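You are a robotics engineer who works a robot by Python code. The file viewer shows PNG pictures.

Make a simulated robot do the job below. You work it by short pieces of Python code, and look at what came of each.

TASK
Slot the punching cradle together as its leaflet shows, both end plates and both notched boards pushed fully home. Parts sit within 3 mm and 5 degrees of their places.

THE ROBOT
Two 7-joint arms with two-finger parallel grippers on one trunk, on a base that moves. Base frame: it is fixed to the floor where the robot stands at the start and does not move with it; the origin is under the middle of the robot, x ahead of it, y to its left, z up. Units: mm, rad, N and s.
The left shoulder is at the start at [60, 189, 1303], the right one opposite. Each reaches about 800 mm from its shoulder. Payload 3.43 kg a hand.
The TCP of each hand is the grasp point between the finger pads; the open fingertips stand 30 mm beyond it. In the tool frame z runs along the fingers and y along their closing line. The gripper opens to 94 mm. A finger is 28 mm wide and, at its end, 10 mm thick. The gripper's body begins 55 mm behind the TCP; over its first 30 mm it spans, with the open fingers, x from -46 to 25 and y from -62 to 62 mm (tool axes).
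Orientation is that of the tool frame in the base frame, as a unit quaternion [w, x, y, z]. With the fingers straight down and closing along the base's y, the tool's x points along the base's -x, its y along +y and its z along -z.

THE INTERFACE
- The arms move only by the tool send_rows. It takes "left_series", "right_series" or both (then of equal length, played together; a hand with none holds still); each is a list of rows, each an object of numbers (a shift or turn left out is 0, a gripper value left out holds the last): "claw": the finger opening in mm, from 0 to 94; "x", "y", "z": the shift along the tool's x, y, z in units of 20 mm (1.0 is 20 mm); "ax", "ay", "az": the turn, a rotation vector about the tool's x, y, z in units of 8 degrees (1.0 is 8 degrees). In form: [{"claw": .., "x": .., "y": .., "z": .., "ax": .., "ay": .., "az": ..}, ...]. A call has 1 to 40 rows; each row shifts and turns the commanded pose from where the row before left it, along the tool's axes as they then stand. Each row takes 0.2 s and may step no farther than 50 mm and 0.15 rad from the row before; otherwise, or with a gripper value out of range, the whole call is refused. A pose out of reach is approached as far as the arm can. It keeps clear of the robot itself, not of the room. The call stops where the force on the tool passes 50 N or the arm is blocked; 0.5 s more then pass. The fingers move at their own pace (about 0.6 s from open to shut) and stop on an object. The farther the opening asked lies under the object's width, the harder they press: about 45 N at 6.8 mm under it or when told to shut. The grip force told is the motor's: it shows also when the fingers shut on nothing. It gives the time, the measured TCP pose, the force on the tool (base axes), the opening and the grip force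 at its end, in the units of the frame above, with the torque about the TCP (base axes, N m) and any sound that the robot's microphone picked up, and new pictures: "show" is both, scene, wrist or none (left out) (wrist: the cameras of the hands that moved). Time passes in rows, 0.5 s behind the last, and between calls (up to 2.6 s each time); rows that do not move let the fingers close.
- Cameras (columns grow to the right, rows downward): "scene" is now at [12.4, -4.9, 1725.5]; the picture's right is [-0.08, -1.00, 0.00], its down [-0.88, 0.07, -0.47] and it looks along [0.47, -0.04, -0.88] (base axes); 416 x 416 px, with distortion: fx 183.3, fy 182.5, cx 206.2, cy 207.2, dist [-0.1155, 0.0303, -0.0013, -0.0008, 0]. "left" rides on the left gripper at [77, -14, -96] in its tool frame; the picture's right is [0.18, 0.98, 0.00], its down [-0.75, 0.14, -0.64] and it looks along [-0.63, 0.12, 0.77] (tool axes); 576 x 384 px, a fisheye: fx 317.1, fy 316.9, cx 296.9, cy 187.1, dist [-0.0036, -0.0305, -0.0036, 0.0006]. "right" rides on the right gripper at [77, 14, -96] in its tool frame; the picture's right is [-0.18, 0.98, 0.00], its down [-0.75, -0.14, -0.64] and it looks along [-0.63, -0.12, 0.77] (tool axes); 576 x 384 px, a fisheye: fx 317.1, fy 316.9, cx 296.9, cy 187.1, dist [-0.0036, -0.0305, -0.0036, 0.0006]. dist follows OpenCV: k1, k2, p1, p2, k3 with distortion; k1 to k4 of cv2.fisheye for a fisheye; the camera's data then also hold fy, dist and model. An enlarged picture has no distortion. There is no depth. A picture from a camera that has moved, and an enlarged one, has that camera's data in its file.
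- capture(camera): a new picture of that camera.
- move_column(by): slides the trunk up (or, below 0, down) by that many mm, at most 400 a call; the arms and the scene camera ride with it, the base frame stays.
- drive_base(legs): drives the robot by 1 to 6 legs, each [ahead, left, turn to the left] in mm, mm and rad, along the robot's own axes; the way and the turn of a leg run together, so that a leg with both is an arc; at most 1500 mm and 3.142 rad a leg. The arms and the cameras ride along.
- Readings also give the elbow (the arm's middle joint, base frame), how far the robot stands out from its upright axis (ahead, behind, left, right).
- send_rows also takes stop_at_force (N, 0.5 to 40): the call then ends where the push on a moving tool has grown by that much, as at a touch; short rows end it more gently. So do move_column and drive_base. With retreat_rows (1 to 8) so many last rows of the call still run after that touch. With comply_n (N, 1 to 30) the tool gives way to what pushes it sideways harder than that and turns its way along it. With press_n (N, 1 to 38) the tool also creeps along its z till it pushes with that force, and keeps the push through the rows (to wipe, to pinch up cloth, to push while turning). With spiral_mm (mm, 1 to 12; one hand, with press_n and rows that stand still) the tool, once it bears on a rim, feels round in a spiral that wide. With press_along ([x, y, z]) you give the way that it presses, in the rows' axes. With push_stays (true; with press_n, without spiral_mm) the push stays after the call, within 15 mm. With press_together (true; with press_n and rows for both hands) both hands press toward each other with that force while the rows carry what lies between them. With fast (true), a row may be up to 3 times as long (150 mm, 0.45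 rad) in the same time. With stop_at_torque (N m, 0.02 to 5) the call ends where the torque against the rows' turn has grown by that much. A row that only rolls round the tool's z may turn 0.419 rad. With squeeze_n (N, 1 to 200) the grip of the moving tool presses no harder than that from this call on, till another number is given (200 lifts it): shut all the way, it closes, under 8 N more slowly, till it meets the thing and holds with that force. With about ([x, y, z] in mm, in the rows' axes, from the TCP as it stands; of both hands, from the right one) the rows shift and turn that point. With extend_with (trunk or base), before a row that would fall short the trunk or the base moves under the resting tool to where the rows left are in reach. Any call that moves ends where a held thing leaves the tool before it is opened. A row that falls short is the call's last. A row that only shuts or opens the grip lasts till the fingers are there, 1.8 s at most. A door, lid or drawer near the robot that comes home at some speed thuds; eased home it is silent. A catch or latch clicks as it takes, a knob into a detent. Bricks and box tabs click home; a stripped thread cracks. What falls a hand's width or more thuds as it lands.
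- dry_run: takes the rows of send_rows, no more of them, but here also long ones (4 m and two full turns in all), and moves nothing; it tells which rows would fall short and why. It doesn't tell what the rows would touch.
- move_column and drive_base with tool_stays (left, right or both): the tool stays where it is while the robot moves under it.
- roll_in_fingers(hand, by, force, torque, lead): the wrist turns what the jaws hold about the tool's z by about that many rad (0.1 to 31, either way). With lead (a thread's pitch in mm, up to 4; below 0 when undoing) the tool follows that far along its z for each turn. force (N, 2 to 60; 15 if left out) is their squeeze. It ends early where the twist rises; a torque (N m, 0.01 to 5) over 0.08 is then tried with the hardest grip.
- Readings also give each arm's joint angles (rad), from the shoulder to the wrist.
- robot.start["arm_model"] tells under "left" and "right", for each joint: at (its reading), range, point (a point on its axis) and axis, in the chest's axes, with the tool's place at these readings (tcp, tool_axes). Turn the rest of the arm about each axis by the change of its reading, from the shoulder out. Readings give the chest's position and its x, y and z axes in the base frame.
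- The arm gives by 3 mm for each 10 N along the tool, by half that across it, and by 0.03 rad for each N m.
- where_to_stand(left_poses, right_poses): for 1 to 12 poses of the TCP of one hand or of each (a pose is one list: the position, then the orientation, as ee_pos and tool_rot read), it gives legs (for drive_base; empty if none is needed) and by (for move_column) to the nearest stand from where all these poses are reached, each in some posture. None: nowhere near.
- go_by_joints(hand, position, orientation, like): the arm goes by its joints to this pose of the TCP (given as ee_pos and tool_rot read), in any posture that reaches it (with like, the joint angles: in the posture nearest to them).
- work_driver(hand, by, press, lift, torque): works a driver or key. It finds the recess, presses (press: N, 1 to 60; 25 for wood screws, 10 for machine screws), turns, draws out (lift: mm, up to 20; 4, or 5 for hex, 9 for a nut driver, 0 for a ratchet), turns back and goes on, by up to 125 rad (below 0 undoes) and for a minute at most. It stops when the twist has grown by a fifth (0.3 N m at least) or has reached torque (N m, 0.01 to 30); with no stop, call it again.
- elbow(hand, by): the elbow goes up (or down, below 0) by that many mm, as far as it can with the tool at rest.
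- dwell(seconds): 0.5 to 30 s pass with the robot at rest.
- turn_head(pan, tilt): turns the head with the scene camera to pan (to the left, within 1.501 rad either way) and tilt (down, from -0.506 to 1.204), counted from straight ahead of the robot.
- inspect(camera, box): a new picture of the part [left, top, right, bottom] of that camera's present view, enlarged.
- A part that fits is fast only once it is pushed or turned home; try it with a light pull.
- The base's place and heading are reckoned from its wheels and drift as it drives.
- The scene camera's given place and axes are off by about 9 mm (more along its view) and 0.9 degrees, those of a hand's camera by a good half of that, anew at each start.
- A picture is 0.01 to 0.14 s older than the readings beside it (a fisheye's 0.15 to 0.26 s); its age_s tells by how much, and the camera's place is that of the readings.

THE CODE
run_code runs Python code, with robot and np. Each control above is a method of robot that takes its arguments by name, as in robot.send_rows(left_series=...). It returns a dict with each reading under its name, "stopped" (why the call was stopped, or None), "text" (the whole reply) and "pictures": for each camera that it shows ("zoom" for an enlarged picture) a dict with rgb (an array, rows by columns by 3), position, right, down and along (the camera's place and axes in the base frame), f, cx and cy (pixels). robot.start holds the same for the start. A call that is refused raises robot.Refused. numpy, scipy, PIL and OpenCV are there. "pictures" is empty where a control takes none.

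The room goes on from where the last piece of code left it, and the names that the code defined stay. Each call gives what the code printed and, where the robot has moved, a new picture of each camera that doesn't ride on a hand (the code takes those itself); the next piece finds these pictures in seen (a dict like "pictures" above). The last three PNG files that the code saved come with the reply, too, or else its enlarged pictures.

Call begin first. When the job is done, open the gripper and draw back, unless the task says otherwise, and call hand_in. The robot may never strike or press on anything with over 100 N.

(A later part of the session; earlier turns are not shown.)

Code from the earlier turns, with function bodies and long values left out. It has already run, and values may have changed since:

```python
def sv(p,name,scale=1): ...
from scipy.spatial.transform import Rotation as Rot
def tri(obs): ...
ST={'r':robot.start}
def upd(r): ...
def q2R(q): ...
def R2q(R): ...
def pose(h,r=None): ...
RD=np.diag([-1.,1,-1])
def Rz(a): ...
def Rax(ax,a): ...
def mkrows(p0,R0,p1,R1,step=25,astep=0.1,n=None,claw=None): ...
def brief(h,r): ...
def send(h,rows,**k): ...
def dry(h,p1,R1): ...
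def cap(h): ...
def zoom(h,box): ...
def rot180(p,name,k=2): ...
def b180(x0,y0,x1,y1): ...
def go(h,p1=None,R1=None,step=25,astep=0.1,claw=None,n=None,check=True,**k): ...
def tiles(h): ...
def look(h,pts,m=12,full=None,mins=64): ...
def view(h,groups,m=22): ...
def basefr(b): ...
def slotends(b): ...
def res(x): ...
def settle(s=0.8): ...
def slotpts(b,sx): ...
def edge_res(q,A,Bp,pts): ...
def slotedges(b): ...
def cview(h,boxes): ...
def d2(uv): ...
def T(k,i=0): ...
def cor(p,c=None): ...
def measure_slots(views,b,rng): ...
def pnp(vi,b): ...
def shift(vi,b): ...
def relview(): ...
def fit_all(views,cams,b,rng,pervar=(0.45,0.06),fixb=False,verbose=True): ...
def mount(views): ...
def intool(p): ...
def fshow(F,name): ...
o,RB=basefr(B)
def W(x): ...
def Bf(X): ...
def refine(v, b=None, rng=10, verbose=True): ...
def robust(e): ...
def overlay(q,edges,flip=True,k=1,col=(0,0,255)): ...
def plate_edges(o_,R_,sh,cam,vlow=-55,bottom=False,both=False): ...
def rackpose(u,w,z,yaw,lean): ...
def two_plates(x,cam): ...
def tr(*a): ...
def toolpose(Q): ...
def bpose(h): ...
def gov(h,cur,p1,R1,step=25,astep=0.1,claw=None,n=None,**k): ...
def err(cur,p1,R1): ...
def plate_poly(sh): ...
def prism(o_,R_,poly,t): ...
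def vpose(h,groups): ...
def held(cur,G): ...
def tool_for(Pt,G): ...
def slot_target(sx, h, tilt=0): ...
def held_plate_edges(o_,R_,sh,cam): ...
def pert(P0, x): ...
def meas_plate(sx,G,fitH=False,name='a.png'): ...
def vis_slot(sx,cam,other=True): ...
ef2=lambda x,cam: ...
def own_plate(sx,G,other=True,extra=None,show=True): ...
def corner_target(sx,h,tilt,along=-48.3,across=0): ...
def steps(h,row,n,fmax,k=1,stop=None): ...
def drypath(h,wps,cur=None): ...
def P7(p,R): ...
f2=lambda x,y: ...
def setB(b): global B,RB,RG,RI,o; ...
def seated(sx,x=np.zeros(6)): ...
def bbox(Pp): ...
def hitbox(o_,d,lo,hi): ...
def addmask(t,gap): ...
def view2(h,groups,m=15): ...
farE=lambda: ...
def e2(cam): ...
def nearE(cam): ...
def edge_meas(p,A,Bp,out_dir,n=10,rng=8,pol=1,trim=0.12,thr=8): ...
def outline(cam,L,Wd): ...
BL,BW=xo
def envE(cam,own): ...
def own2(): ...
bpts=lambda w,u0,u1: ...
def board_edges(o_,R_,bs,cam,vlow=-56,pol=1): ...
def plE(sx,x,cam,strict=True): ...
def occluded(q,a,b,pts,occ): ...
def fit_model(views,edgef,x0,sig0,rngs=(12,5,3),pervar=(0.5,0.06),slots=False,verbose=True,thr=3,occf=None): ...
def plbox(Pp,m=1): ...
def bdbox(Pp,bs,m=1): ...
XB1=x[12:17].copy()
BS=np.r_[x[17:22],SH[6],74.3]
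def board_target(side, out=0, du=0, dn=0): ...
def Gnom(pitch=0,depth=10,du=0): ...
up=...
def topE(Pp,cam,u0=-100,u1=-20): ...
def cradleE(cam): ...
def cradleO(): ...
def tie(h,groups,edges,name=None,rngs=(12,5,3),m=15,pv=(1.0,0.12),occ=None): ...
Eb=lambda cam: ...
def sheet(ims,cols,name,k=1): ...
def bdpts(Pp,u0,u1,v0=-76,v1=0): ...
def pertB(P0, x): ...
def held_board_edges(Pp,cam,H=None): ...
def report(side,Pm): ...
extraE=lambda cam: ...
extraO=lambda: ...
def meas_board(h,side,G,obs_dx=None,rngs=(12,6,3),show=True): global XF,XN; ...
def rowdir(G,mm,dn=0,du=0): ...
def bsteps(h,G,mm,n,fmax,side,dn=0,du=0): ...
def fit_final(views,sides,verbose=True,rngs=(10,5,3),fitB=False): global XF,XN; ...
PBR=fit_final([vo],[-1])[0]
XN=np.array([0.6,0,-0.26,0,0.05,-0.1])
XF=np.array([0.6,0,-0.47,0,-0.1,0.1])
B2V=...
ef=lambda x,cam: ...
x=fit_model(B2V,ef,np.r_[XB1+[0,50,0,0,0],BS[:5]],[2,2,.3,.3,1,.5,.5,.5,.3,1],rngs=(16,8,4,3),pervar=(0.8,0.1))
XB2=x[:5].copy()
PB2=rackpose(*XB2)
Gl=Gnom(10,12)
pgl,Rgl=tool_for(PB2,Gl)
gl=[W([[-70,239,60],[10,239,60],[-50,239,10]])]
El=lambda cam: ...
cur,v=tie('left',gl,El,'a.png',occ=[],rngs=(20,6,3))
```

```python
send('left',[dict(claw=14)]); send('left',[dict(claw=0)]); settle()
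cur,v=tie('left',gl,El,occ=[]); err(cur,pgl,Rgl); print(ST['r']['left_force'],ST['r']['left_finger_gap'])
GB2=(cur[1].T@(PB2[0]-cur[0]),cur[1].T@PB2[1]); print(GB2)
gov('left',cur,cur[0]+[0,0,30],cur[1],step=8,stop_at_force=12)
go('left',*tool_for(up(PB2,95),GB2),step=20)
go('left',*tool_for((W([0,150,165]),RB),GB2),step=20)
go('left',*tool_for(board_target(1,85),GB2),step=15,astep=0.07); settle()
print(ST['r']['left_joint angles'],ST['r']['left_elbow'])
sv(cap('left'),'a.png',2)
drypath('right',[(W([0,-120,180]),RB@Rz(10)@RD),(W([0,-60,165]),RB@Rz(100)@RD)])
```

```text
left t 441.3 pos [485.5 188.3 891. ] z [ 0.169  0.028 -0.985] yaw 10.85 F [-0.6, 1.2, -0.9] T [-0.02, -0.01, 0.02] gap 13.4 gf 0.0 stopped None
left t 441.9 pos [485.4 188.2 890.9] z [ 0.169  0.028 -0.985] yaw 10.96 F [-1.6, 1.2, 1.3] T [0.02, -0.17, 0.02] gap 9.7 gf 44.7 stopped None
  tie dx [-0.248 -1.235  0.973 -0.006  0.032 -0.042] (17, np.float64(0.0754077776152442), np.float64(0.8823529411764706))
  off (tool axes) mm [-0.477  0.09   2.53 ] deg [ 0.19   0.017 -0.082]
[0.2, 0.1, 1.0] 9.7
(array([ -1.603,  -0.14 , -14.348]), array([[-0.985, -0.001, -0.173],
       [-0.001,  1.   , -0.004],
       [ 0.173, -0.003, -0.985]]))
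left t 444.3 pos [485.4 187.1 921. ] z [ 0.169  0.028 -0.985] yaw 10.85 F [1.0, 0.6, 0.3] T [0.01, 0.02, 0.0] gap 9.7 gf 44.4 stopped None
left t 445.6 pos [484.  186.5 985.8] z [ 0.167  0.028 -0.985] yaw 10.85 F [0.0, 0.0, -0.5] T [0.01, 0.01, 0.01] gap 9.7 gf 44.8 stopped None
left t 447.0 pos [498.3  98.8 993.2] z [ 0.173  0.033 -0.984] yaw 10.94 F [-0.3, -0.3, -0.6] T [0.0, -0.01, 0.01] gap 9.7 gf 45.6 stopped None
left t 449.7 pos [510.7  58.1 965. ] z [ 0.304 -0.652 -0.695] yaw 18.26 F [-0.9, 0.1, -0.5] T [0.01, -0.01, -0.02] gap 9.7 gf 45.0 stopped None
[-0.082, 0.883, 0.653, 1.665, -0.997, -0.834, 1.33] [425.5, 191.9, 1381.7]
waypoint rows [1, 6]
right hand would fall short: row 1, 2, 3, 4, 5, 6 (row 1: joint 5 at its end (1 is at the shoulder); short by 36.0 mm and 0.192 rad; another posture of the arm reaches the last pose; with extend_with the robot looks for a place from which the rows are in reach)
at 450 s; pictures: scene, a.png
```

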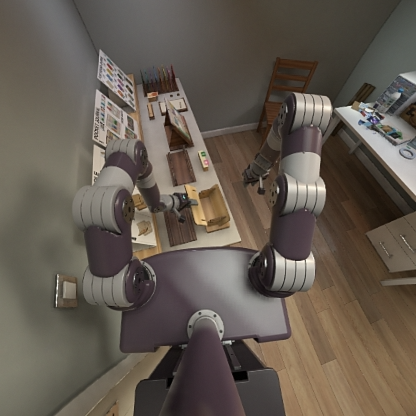

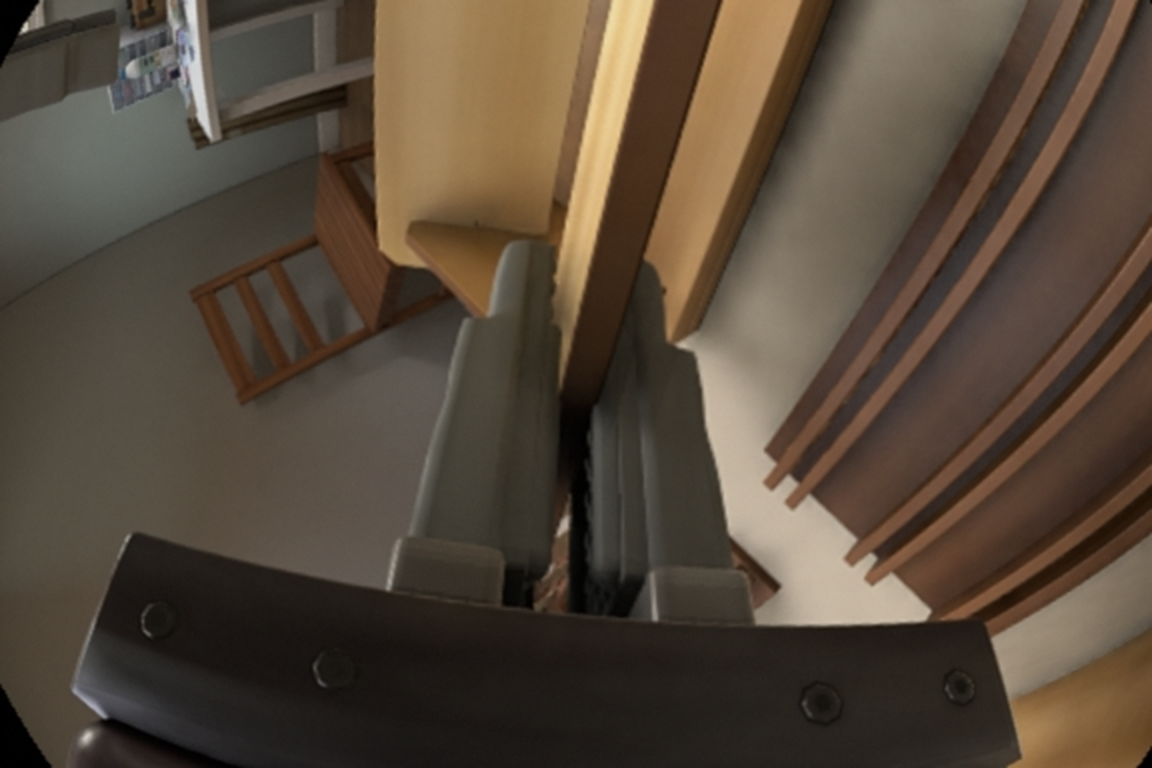

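```python
try:
    go('right',[560,-320,1070],RB@Rax([0,1,0],-25)@RD,claw=8)
except RuntimeError as e: print(e)
print(ST['r']['right_joint angles'])
tp=[520,-300,1070]; tR=RB@Rz(20)@RD
r=upd(robot.go_by_joints(hand='right',position=tp,orientation=[float(a) for a in R2q(tR)],like=[0.3,0.6,0.45,1.6,0,0.5,-0.8])); brief('right',r); print(r['right_joint angles']); brief('left',r)
drypath('right',[(W([0,-150,185]),RB@Rz(100)@RD),(W([0,-60,170]),RB@Rz(100)@RD)])
```

```text
right t 452.0 pos [ 561.6 -320.7 1068.9] z [ 0.418  0.081 -0.905] yaw 10.92 F [-0.3, 0.2, -0.2] T [0.04, 0.01, 0.03] gap 9.1 gf 0.2 stopped None
[0.489, 0.731, 0.209, 1.88, -1.468, -0.272, 0.831]
right t 454.1 pos [ 520.7 -297.8 1069.5] z [-0.003 -0.005 -1.   ] yaw 30.85 F [-0.7, 0.2, -0.4] T [-0.01, 0.01, 0.01] gap 9.1 gf 0.1 stopped None
[0.349, 0.668, 0.255, 1.752, -0.009, 0.464, -0.883]
left t 454.1 pos [511.6  57.9 965.8] z [ 0.305 -0.65  -0.696] yaw 18.31 F [-0.7, 0.1, -1.3] T [0.0, 0.0, 0.0] gap 9.7 gf 44.8 stopped None
waypoint rows [4, 6]
every row is in reach
at 454 s; pictures: scene
```

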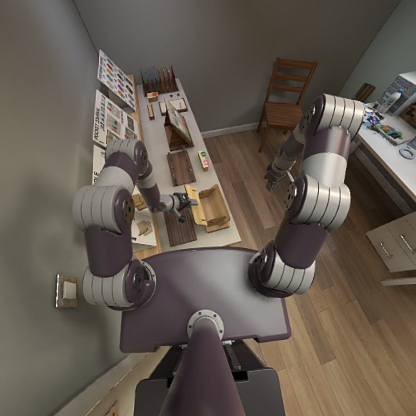

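```python
go('right',W([0,-150,185]),RB@Rz(100)@RD)
go('right',W([0,-55,175]),RB@Rz(100)@RD,stop_at_force=6); settle()
gov('left',bpose('left'),*tool_for(board_target(1,72),GB2),step=5,stop_at_force=5); settle()
p=cap('right'); rot180(p,'a.png')
pl_=cap('left'); Ph=held(toolpose(cor(pl_)),GB2)
vo=view2('right',[bdpts(Ph,-112,-50),bdpts(Ph,50,112),bbox(seated(-1)),bbox(seated(1))],m=8)
sheet([overlay(cor(t),cradleE(cor(t)['position'])+held_board_edges(Ph,cor(t)['position'])+held_board_edges(PBR,cor(t)['position']),True,1.4) for t in vo['tiles']],2,'b.png')
```

```text
right t 457.9 pos [ 554.3 -198.8 1030.8] z [-0.001  0.003 -1.   ] yaw 111.1 F [-0.2, 0.6, 0.1] T [0.01, -0.04, -0.03] gap 9.1 gf 0.1 stopped None
right t 462.3 pos [ 538.9 -101.5 1016.1] z [ 0. -0. -1.] yaw 111.1 F [-0.1, 0.4, -0.2] T [-0.05, -0.07, 0.0] gap 9.1 gf 0.1 stopped None
left t 464.1 pos [511.   45.4 958.2] z [ 0.305 -0.653 -0.694] yaw 17.85 F [-0.3, 0.3, -0.5] T [0.02, -0.02, -0.03] gap 9.7 gf 45.0 stopped None
at 465 s; pictures: scene, a.png, b.png
```

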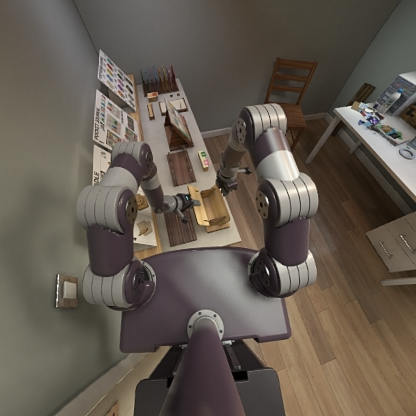

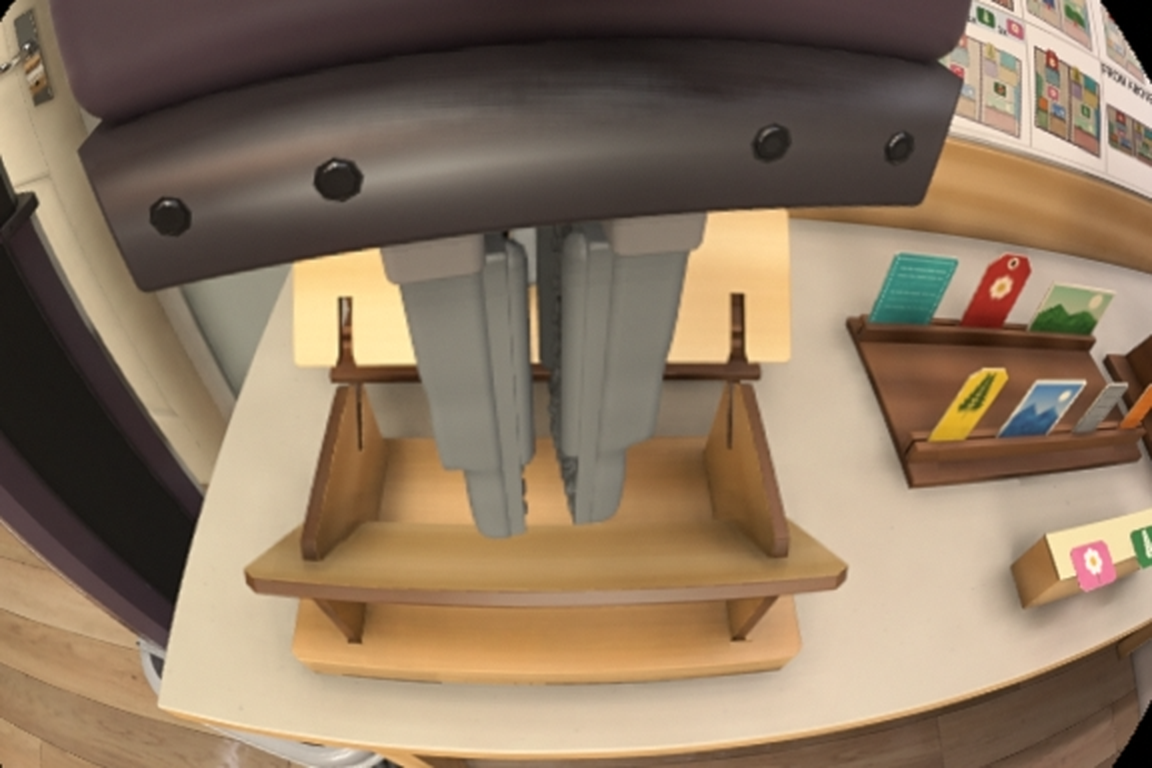

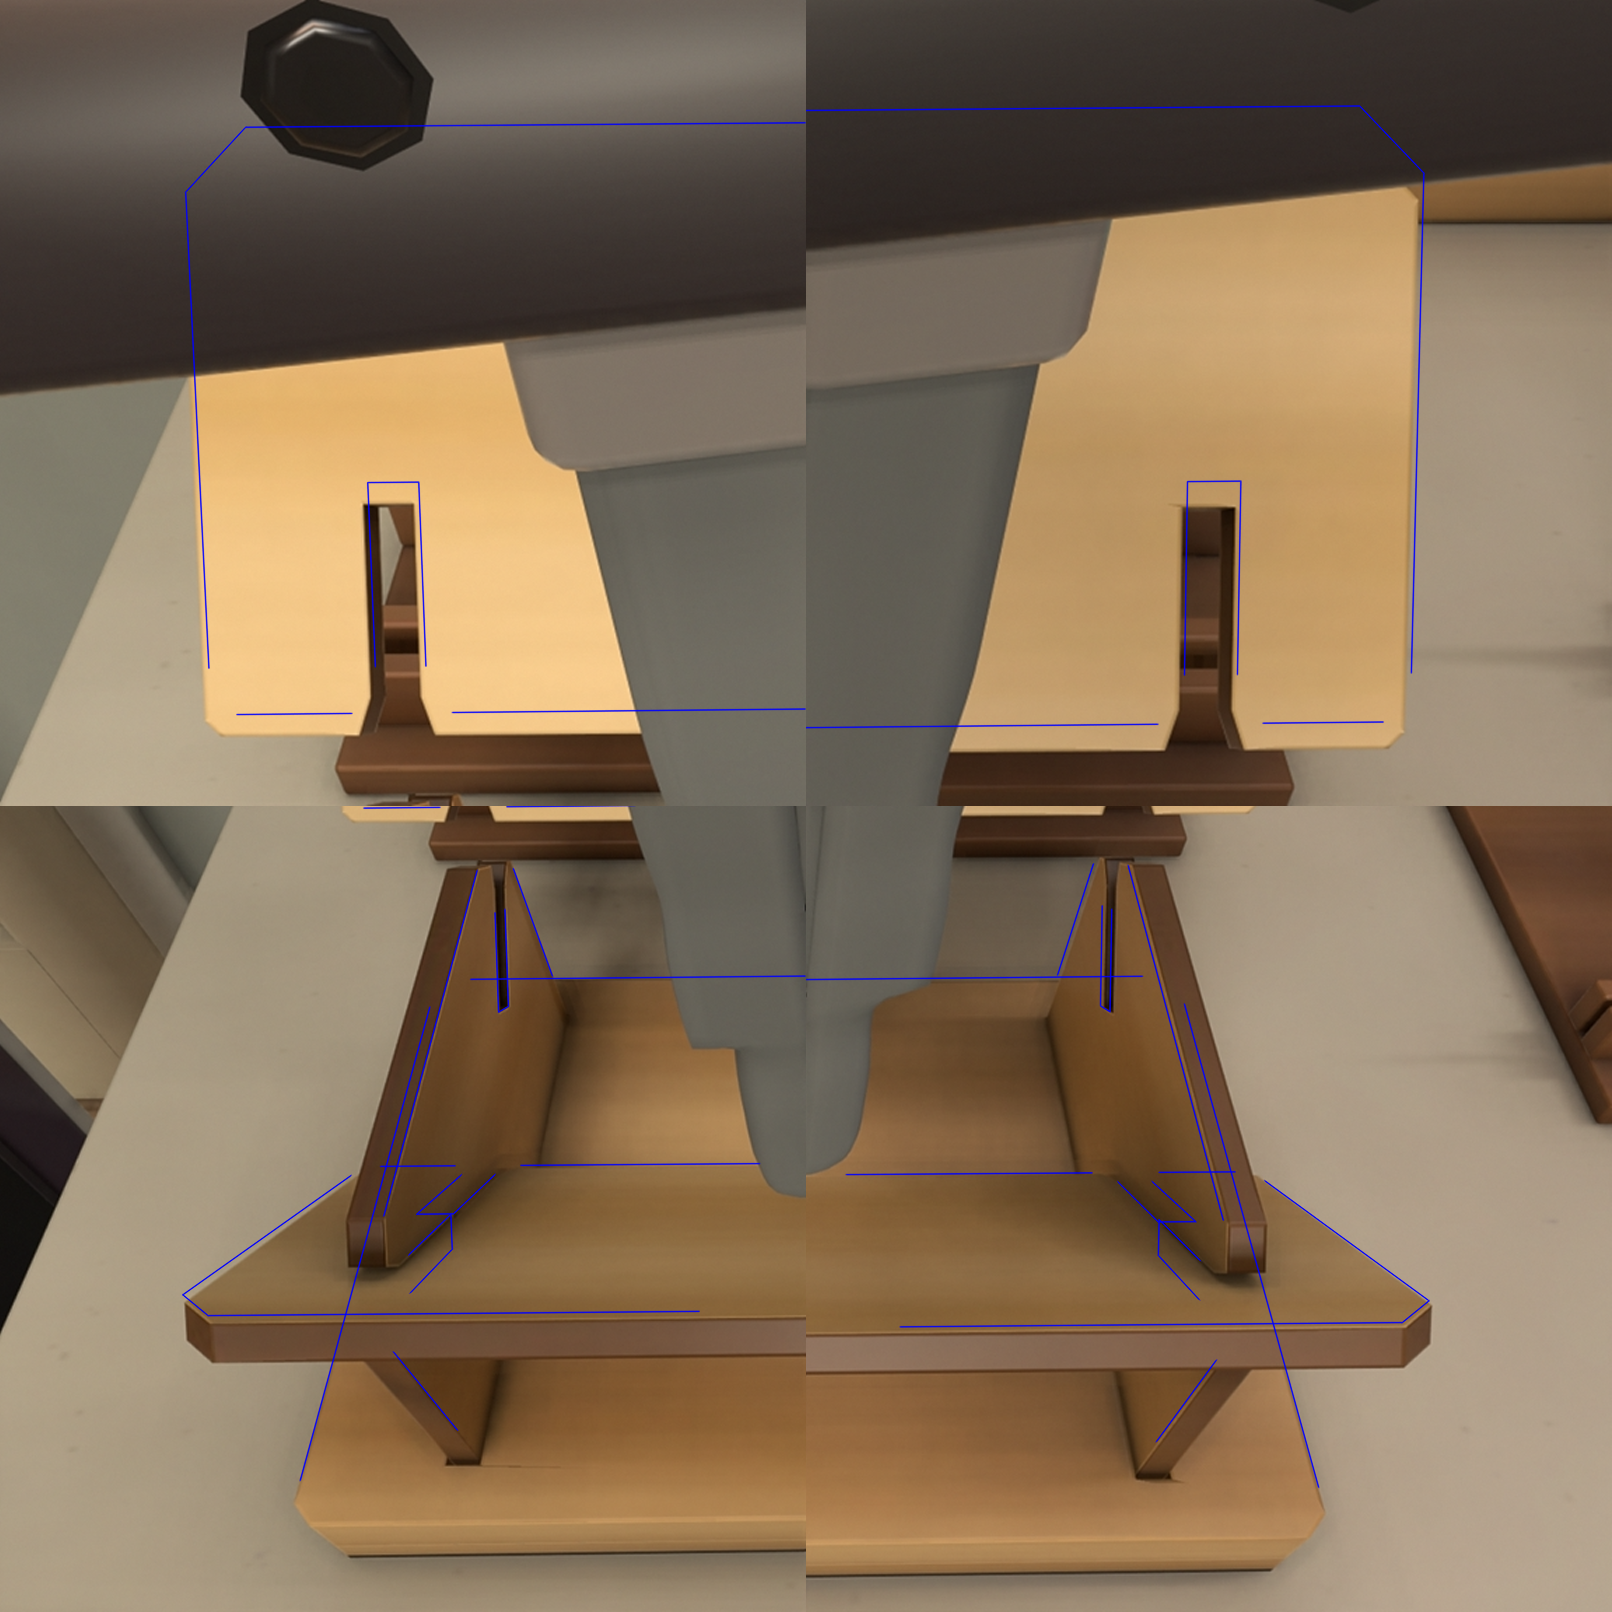

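```python
GB2=(GB2[0]+GB2[1]@[-0.5,0,-2.8],GB2[1])
XR=np.zeros(6)
def b1E(Pp,cam):
    E=held_board_edges(Pp,cam); keep=[]
    for i,e in enumerate(E):
        u=abs((Pp[1].T@((e[0]+e[1])/2-Pp[0]))[0]); v_=(Pp[1].T@((e[0]+e[1])/2-Pp[0]))[2]
        keep.append(e if not(80<u<89 and v_<-10) else e[:3]+(0,0))
    return keep
def meas2(G,obs_dx=None,rngs=(12,6,3),show=True):
    global XN,XF,XR
    h,oh,side='left','right',1
    pr=cap(h); Ph=held(toolpose(cor(pr)),G)
    vr=view2(h,[bdpts(Ph,-60,-15,-76,0),np.r_[bdpts(board_target(-1),30,112),W([[85,0,70]])],W([[0,62,0],[114,62,0],[0,62,-20]])],m=10)
    vo=view2(oh,[bdpts(Ph,-112,-50),bdpts(Ph,50,112),bbox(seated(-1)),bbox(seated(1))],m=8)
    if obs_dx is not None: vo['dx']=obs_dx
    vr['tiles'][0].pop('mask')
    def pl(x):
        a=XN.copy();b=XF.copy(); a[[0,1,3,5]]=x[6:10]; b[[0,1,3,5]]=x[10:14]; return a,b
    def ef(x,cam):
        a,b=pl(x); return held_board_edges(pertB(Ph,x),cam)+plE(-1,a,cam)+plE(1,b,cam)+outline(cam,BL,BW)+b1E(pertB(board_target(-1),x[14:20]),cam)
    x0=np.r_[np.zeros(6),XN[[0,1,3,5]],XF[[0,1,3,5]],XR]
    x=fit_model([vr,vo],ef,x0,[2,1.5,2,.3,.5,.3]+[.2,.15,.7,.15]*2+[.7,.3,.3,.5,.15,.15],rngs=rngs,pervar=(1.2,0.12),occf=lambda x:[plbox(seated(-1,pl(x)[0]),0.3),plbox(seated(1,pl(x)[1]),0.3),bdbox(pertB(board_target(-1),x[14:20]),BS,0.3),bdbox(pertB(Ph,x),BS,0.3)],verbose=False)
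    XN,XF=pl(x); XR=x[14:20].copy(); print('  plates',XN,XF,'b1',XR,ST['fit'])
    print('  dx',vr['dx'],vo['dx']); Pm=pertB(Ph,x); cur=toolpose(vr['Q'][0]); Gn=(cur[1].T@(Pm[0]-cur[0]),cur[1].T@Pm[1]); print('  G',Gn[0],np.degrees(Rot.from_matrix(G[1].T@Gn[1]).as_rotvec()))
    out,a=report(side,Pm)
    if show: sheet([overlay(q,[e for e in ef(x,q['position']) if e[3]],q['cam']==oh) for q in vo['Q']+vr['Q']],4,'a.png')
    return cur,Gn,Pm,vo,out
cur,Gn,Pm,vo,out=meas2(GB2,rngs=(14,10,6,3))
```

```text
plates [ 0.514  0.029 -0.26  -0.027  0.05  -0.136] [ 0.76  -0.257 -0.47   0.18  -0.1    0.018] b1 [ 0.281 -0.04  -0.137  0.067 -0.011 -0.06 ] (296, np.float64(0.17510651515891051), np.float64(0.9459459459459459))
  dx [ 0.306 -0.806 -2.291 -0.105  0.019  0.001] [ 0.455  0.255  0.29  -0.028 -0.044 -0.094]
  G [ -2.199   0.289 -10.656] [-0.171  0.136  0.022]
  notch mouths (along, normal, out): near [-1.215 -0.589 68.341] far [-1.22  -1.87  68.582] rot [-0.196 -0.081 -0.435]
at 465 s; pictures: a.png
```

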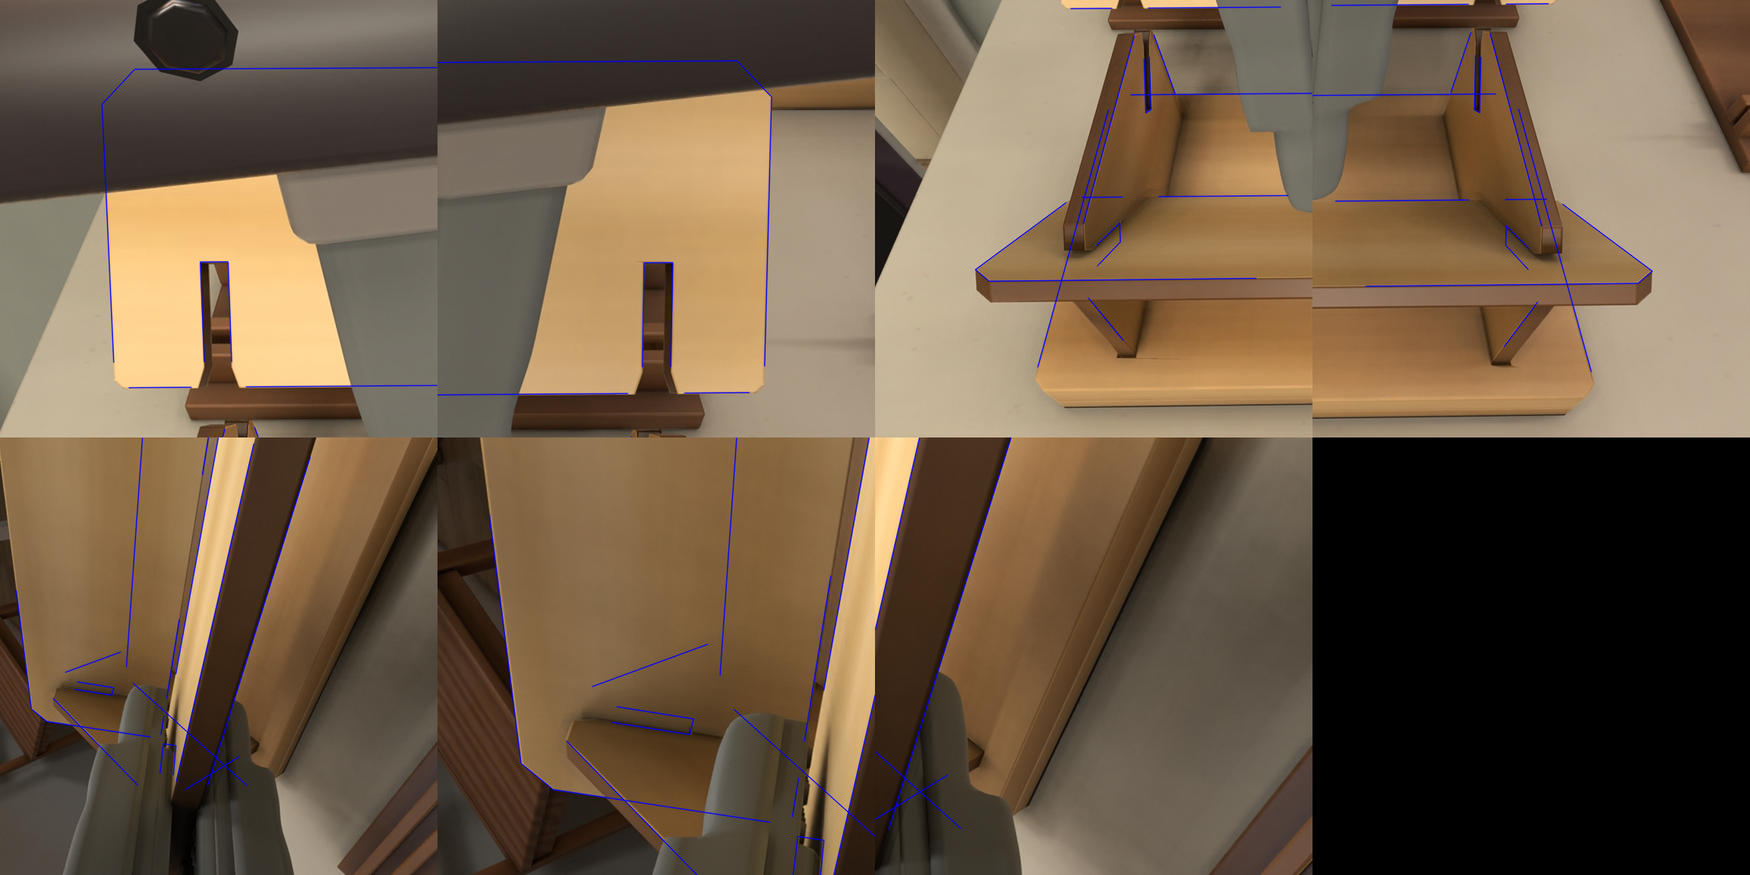

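```python
GB2=Gn
for out_ in(63,50,36):
    r=gov('left',cur,*tool_for(board_target(1,out_,0.25),GB2),step=3,stop_at_force=4); r2=settle(); print(r2['left_force'])
    cur,Gn,Pm,vo,out=meas2(GB2,vo['dx'])
    if r['stopped'] or np.abs(out[:,:2]).max()>1.8: break
```

```text
left t 465.7 pos [512.8  42.5 950.5] z [ 0.306 -0.65  -0.696] yaw 18.39 F [0.1, 0.9, 0.2] T [-0.01, -0.02, 0.0] gap 9.7 gf 44.9 stopped None
[1.5, -0.3, 0.1]
  plates [ 0.49   0.009 -0.26  -0.069  0.05  -0.122] [ 0.77  -0.371 -0.47   0.08  -0.1   -0.05 ] b1 [ 0.28  -0.013 -0.14   0.101  0.023 -0.058] (304, np.float64(0.18126399545520427), np.float64(0.9572368421052632))
  dx [-0.442 -0.217 -1.95  -0.122 -0.065 -0.082] [ 0.668  0.171  0.226 -0.057 -0.067 -0.113]
  G [ -1.942   0.257 -10.662] [-0.017 -0.014 -0.039]
  notch mouths (along, normal, out): near [-1.01   0.641 62.379] far [-1.012  1.399 62.541] rot [-0.098 -0.055  0.257]
left t 467.8 pos [514.9  34.9 944.6] z [ 0.306 -0.65  -0.696] yaw 18.39 F [-0.7, 0.8, -0.2] T [0.01, 0.01, -0.01] gap 9.7 gf 44.8 stopped None
[0.0, 0.3, -0.4]
  plates [ 0.372  0.005 -0.26   0.489  0.05  -0.2  ] [ 0.737 -0.457 -0.47   0.27  -0.1   -0.026] b1 [ 0.522 -0.022  0.002  0.176  0.073 -0.068] (337, np.float64(0.20920161307781873), np.float64(0.9495548961424333))
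  dx [ 1.623  0.113 -1.504 -0.121 -0.064 -0.078] [ 0.591 -0.216  0.079 -0.148 -0.06  -0.096]
  G [ -1.957   0.261 -10.754] [ 0.001 -0.085 -0.031]
  notch mouths (along, normal, out): near [ 1.001 -1.072 51.743] far [ 0.998 -0.078 51.842] rot [-0.081 -0.034  0.337]
left t 470.3 pos [515.9  22.3 931.5] z [ 0.303 -0.653 -0.694] yaw 17.7 F [0.3, -0.8, -1.3] T [0.01, -0.01, 0.0] gap 9.7 gf 45.3 stopped None
[0.7, -0.2, -2.0]
  plates [ 0.429  0.225 -0.26   0.081  0.05  -0.2  ] [ 0.685 -0.495 -0.47  -0.281 -0.1   -0.017] b1 [ 0.013 -0.109 -0.021  0.036  0.06  -0.08 ] (313, np.float64(0.19070904213117953), np.float64(0.9169329073482428))
  dx [ 0.371 -0.941 -1.673  0.07  -0.136 -0.123] [ 1.023  0.427  0.103  0.006 -0.169 -0.105]
  G [ -2.083   0.305 -10.612] [-0.021 -0.095 -0.003]
  notch mouths (along, normal, out): near [-0.224  0.027 34.293] far [-0.226 -0.802 34.29 ] rot [-0.347  0.002 -0.281]
at 471 s; pictures: scene, a.png
```

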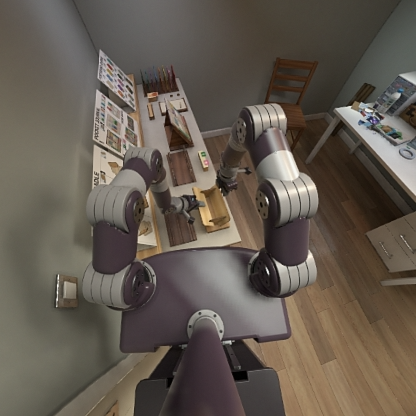

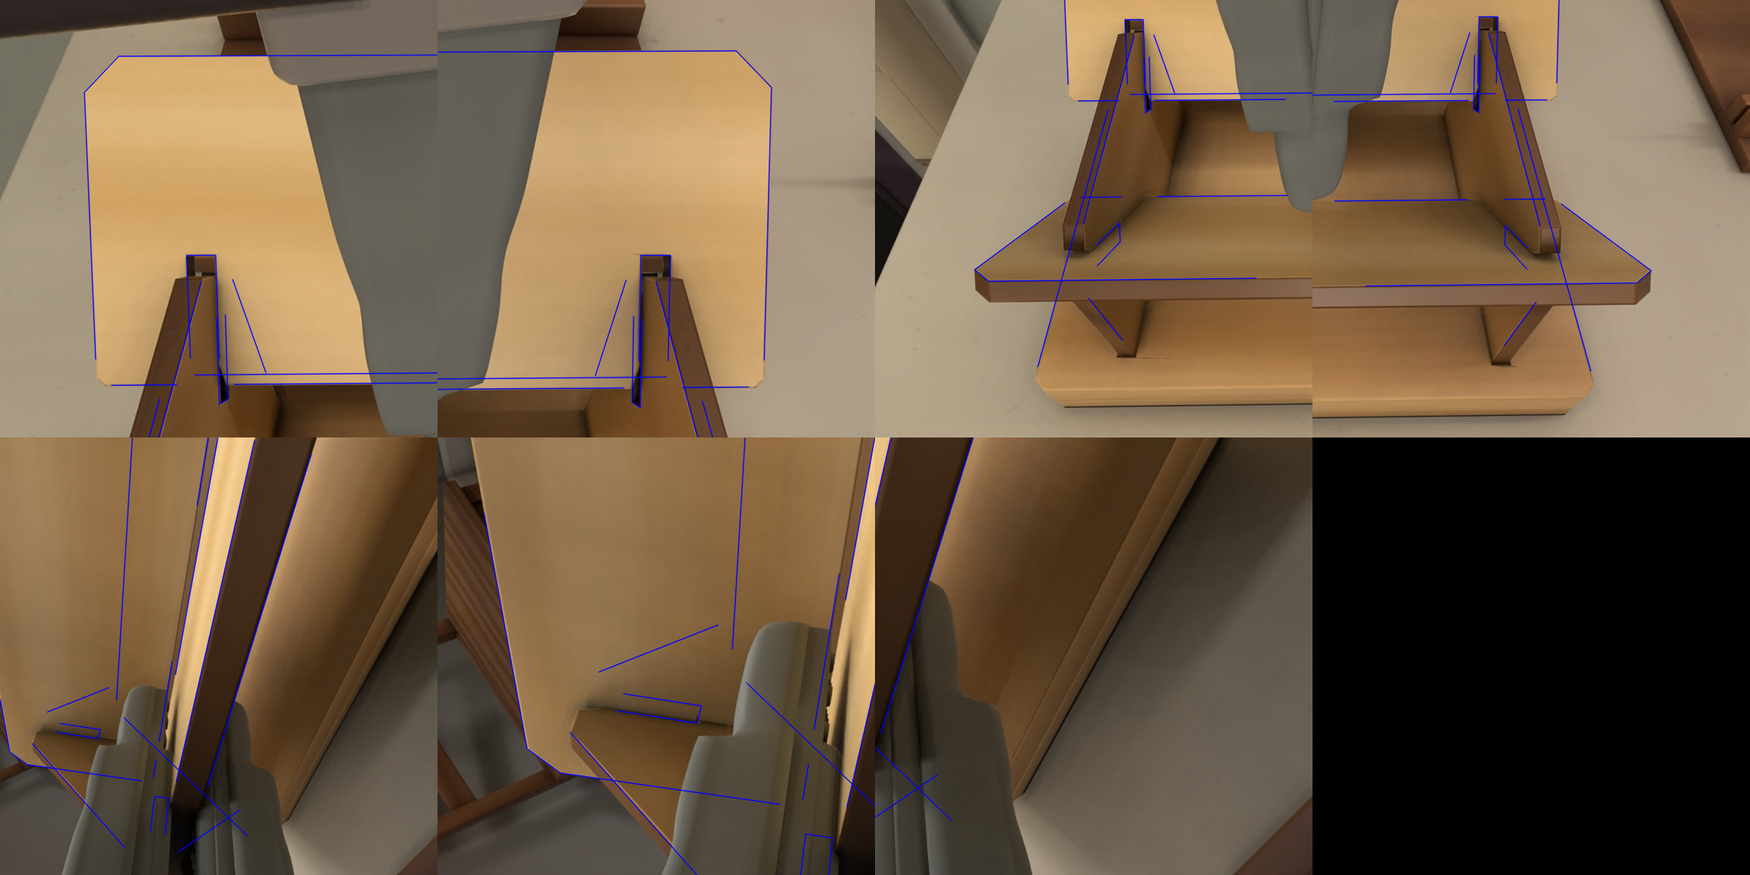

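```python
r=bsteps('left',GB2,2,2,6,1,dn=0.15,du=0.15)
r=bsteps('left',GB2,2,19,7,1)
cur,Gn,Pm,vo,out=meas2(GB2,vo['dx'])
```

```text
0 [ 0.7  0.2 30.9] F [-0.   0.5 -0.6] T [0.03 0.02 0.  ] 9.7 None []
1 [ 3.3 -0.1 29.1] F [ 0.3  0.8 -0.5] T [ 0.02 -0.   -0.02] 9.7 None []
0 [ 3.2 -0.2 27.5] F [ 0.1  0.7 -0.5] T [0.02 0.   0.02] 9.7 None []
1 [ 3.1 -1.  25.2] F [ 0.2  0.2 -0.4] T [-0.    0.04  0.02] 9.7 None []
2 [ 3.1  0.6 23.8] F [ 0.4  0.7 -0.6] T [ 0.05 -0.02 -0.01] 9.7 None []
3 [ 2.5  0.7 21.6] F [ 0.   0.7 -0.2] T [0.02 0.   0.  ] 9.7 None []
4 [ 2.  -0.4 19.8] F [-0.1  0.7 -0.7] T [0.03 0.02 0.04] 9.7 None []
5 [ 2.5 -0.1 17.3] F [-0.2  0.5 -0.7] T [0.03 0.   0.03] 9.7 None []
6 [ 1.7 -1.1 15.4] F [ 0.3  0.6 -0.6] T [ 0.04 -0.03  0.01] 9.7 None []
7 [ 2.8 -1.1 13.5] F [-0.3  0.7 -0.5] T [ 0.03 -0.02  0.06] 9.7 None []
8 [ 0.9  1.  12. ] F [ 0.3 -0.  -0.4] T [ 0.   -0.01  0.04] 9.7 None []
9 [1.  0.7 9.5] F [ 0.3  0.3 -0.6] T [-0.02 -0.05 -0.01] 9.7 None []
10 [ 1.5 -0.2  6.7] F [ 0.4  0.8 -0.7] T [ 0.02 -0.    0.01] 9.7 None []
11 [ 2.2 -0.1  5.1] F [ 0.3  0.7 -0.3] T [-0.04 -0.01 -0.02] 9.7 None []
12 [ 2.2 -1.1  3.1] F [-0.1  1.1 -0.5] T [ 0.03  0.02 -0.01] 9.7 None []
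13 [2.3 0.  0.2] F [-0.   0.8 -0.4] T [-0.02 -0.04  0.  ] 9.7 None []
14 [ 2.2  0.1 -0.5] F [ 0.6  1.1 -0.2] T [ 0.01 -0.05  0.  ] 9.7 None []
15 [ 2.2  0.3 -1.8] F [1.3 0.8 3.1] T [0.01 0.05 0.05] 9.7 None []
16 [ 2.4  0.4 -1.9] F [0.3 1.  8.7] T [0.04 0.07 0.09] 9.7 None []
  plates [ 0.485  0.681 -0.26  -0.375  0.05   0.106] [ 0.507 -0.631 -0.47  -0.783 -0.1   -0.3  ] b1 [-0.35   0.253  0.084  0.43  -0.049 -0.155] (321, np.float64(0.19331247494114565), np.float64(0.8442367601246106))
  dx [-0.587  0.52  -2.424  0.015 -0.015 -0.206] [-0.306  0.847 -0.17  -0.244 -0.105  0.056]
  G [ -2.289   0.215 -11.013] [ 0.075 -0.093  0.048]
  notch mouths (along, normal, out): near [-0.493 -0.355  0.766] far [-0.493 -0.219  0.39 ] rot [-0.139  0.128  0.046]
at 495 s; pictures: scene, a.png
```

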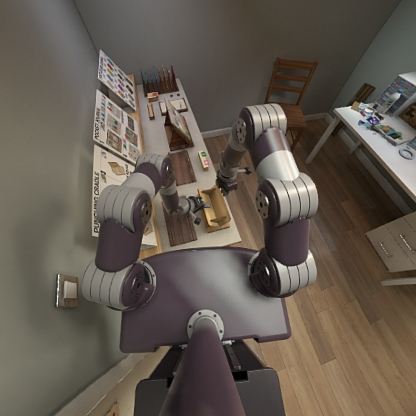

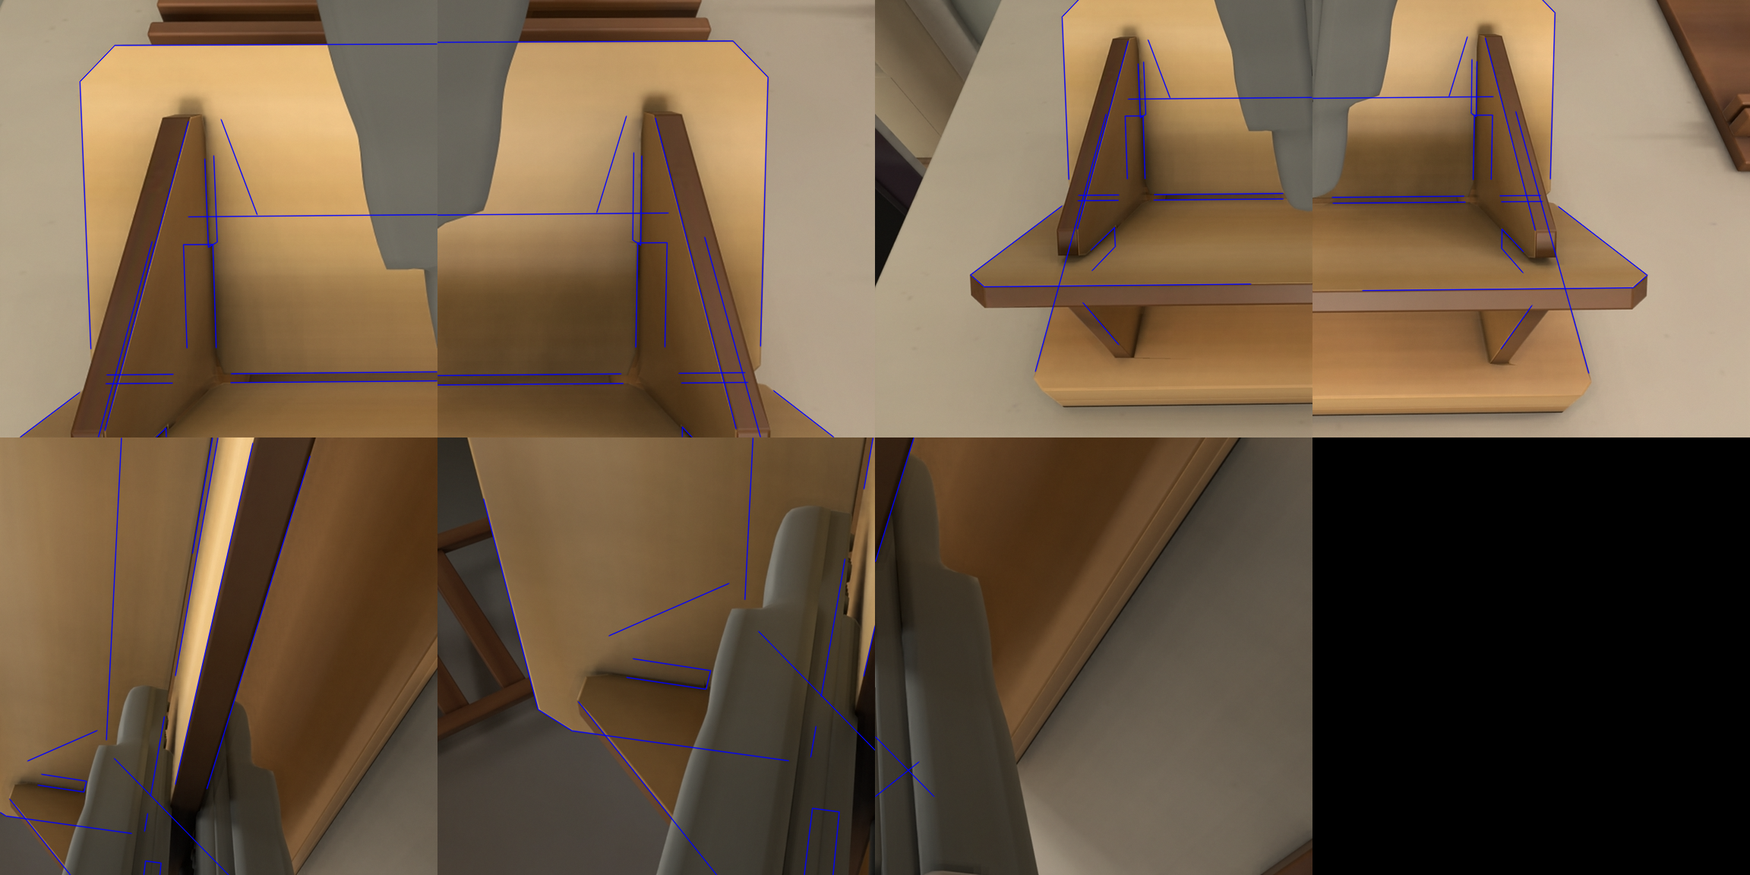

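```python
r=bsteps('left',GB2,1.5,1,20,1)
r=bsteps('left',GB2,-1.5,2,20,1)
send('left',[dict(claw=26)]); settle(0.5)
r=send('left',[rowdir(GB2,-8)]*9,stop_at_force=5); settle()
go('left',W([-10,170,200]),None)
p=cap('right'); rot180(p,'a.png')
```

```text
0 [ 2.3  0.2 -2. ] F [ 1.5  0.8 11.9] T [ 0.04 -0.07  0.07] 9.7 None []
0 [ 2.3  0.2 -2. ] F [1.6 0.4 7.2] T [-0.    0.09  0.06] 9.7 None []
1 [ 2.3  0.2 -2. ] F [0.9 0.2 3.7] T [0.06 0.04 0.07] 9.7 None []
left t 499.1 pos [521.   -2.2 907.1] z [ 0.3   -0.654 -0.695] yaw 17.72 F [-0.2, 0.8, -0.2] T [0.0, -0.01, 0.03] gap 26.6 gf 0.1 stopped None
left t 502.9 pos [511.2  47.5 957. ] z [ 0.302 -0.653 -0.694] yaw 17.76 F [-0.3, 0.0, -0.5] T [-0.02, 0.01, 0.0] gap 26.6 gf 0.2 stopped None
left t 505.2 pos [ 484.3  114.  1045. ] z [ 0.302 -0.653 -0.694] yaw 17.76 F [0.5, 0.1, 0.6] T [-0.01, 0.0, -0.01] gap 26.6 gf 0.0 stopped None
at 505 s; pictures: scene, a.png
```

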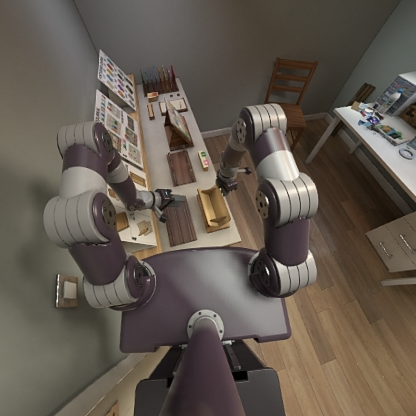

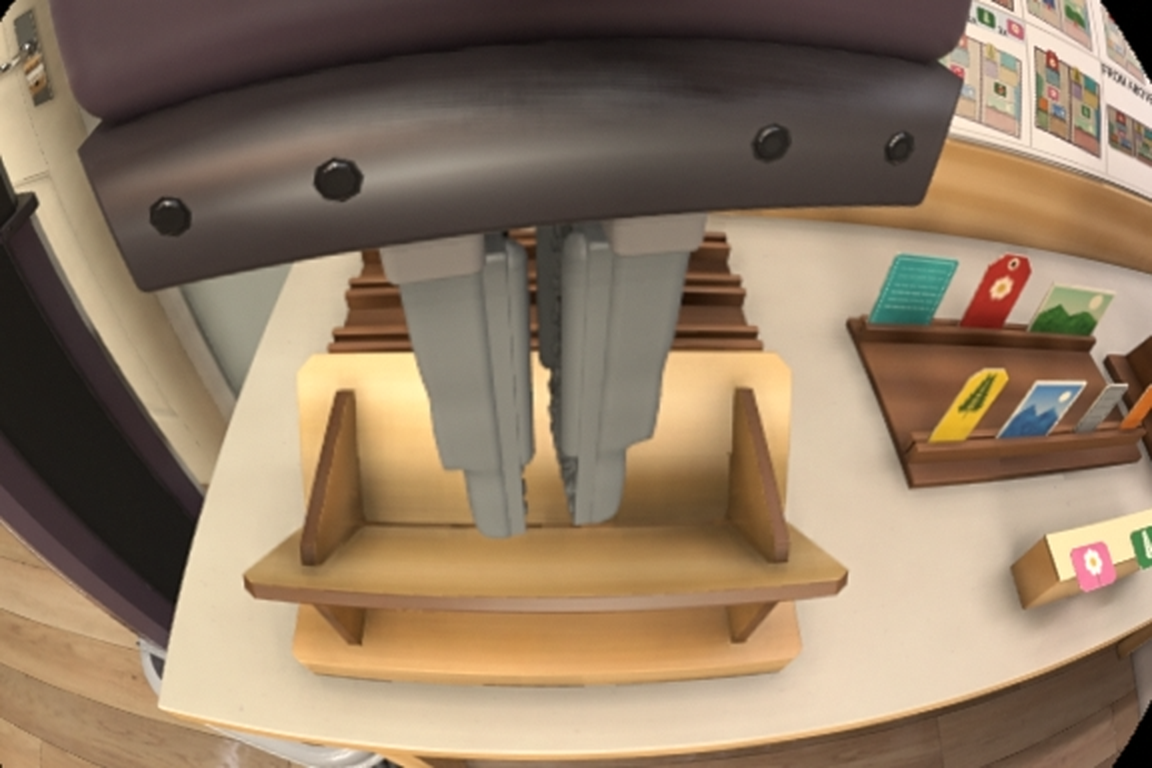

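```python
try:
    go('left',[430,190,1130],RB@Rax([0,1,0],-10)@RD,claw=94,astep=0.07)
except RuntimeError as e: print(e); send('left',[dict(claw=94)])
FVs=[]
endp=lambda s_:W([[s_*114,w,z] for w in(-62,62) for z in(-10,75)]+[[s_*70,0,70]])
for pos,yaw,gs in [(W([0,20,210]),100,[endp(-1),endp(1)]),(W([-150,-20,170]),12,[endp(-1),endp(1)]),(W([-60,0,190]),12,[endp(-1),endp(1)]),(W([90,-30,170]),170,[endp(-1),endp(1)])]:
    try:
        if yaw==170: go('right',W([0,-30,190]),RB@Rz(90)@RD,astep=0.13)
        go('right',pos,RB@Rz(yaw)@RD,claw=94,astep=0.13); settle()
        FVs.append(view2('right',gs,m=6))
    except RuntimeError as e: print(e)
sheet([t['rgb'][::-1,::-1] for v in FVs for t in v['tiles']],4,'b.png')
```

```text
left t 507.7 pos [ 437.   181.3 1119.4] z [ 0.191 -0.055 -0.98 ] yaw 11.78 F [0.8, 0.2, -0.2] T [0.04, -0.02, 0.02] gap 94.2 gf 0.0 stopped None
  >> left hand out of reach, approached as far as the arm can: row 11 (row 11: joint 4 at its end (1 is at the shoulder); short by 5.0 mm and 0.035 rad)
right t 509.6 pos [ 525.5  -29.4 1052.2] z [ 0.001 -0.003 -1.   ] yaw 110.62 F [-0.6, 0.0, -0.1] T [0.01, -0.03, 0.0] gap 93.7 gf 0.0 stopped None
right t 513.8 pos [ 383.6  -97.  1014.9] z [ 0.004  0.001 -1.   ] yaw 22.84 F [0.3, -0.8, -0.1] T [0.01, 0.02, 0.02] gap 93.7 gf 0.0 stopped None
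right t 515.9 pos [ 468.7  -59.8 1033.1] z [-0.004  0.001 -1.   ] yaw 22.84 F [-0.3, 0.4, 0.0] T [-0.01, -0.02, 0.01] gap 93.7 gf 0.1 stopped None
right t 519.3 pos [ 533.7  -78.9 1032.7] z [-0.007 -0.002 -1.   ] yaw 101.28 F [0.3, -0.3, -0.9] T [-0.01, 0.01, 0.01] gap 93.7 gf 0.1 stopped None
right t 522.0 pos [ 623.2  -60.6 1015.8] z [-0.     0.004 -1.   ] yaw -179.2 F [0.8, 0.1, 0.9] T [0.0, -0.01, 0.0] gap 93.7 gf 0.2 stopped None
at 523 s; pictures: scene, b.png
```

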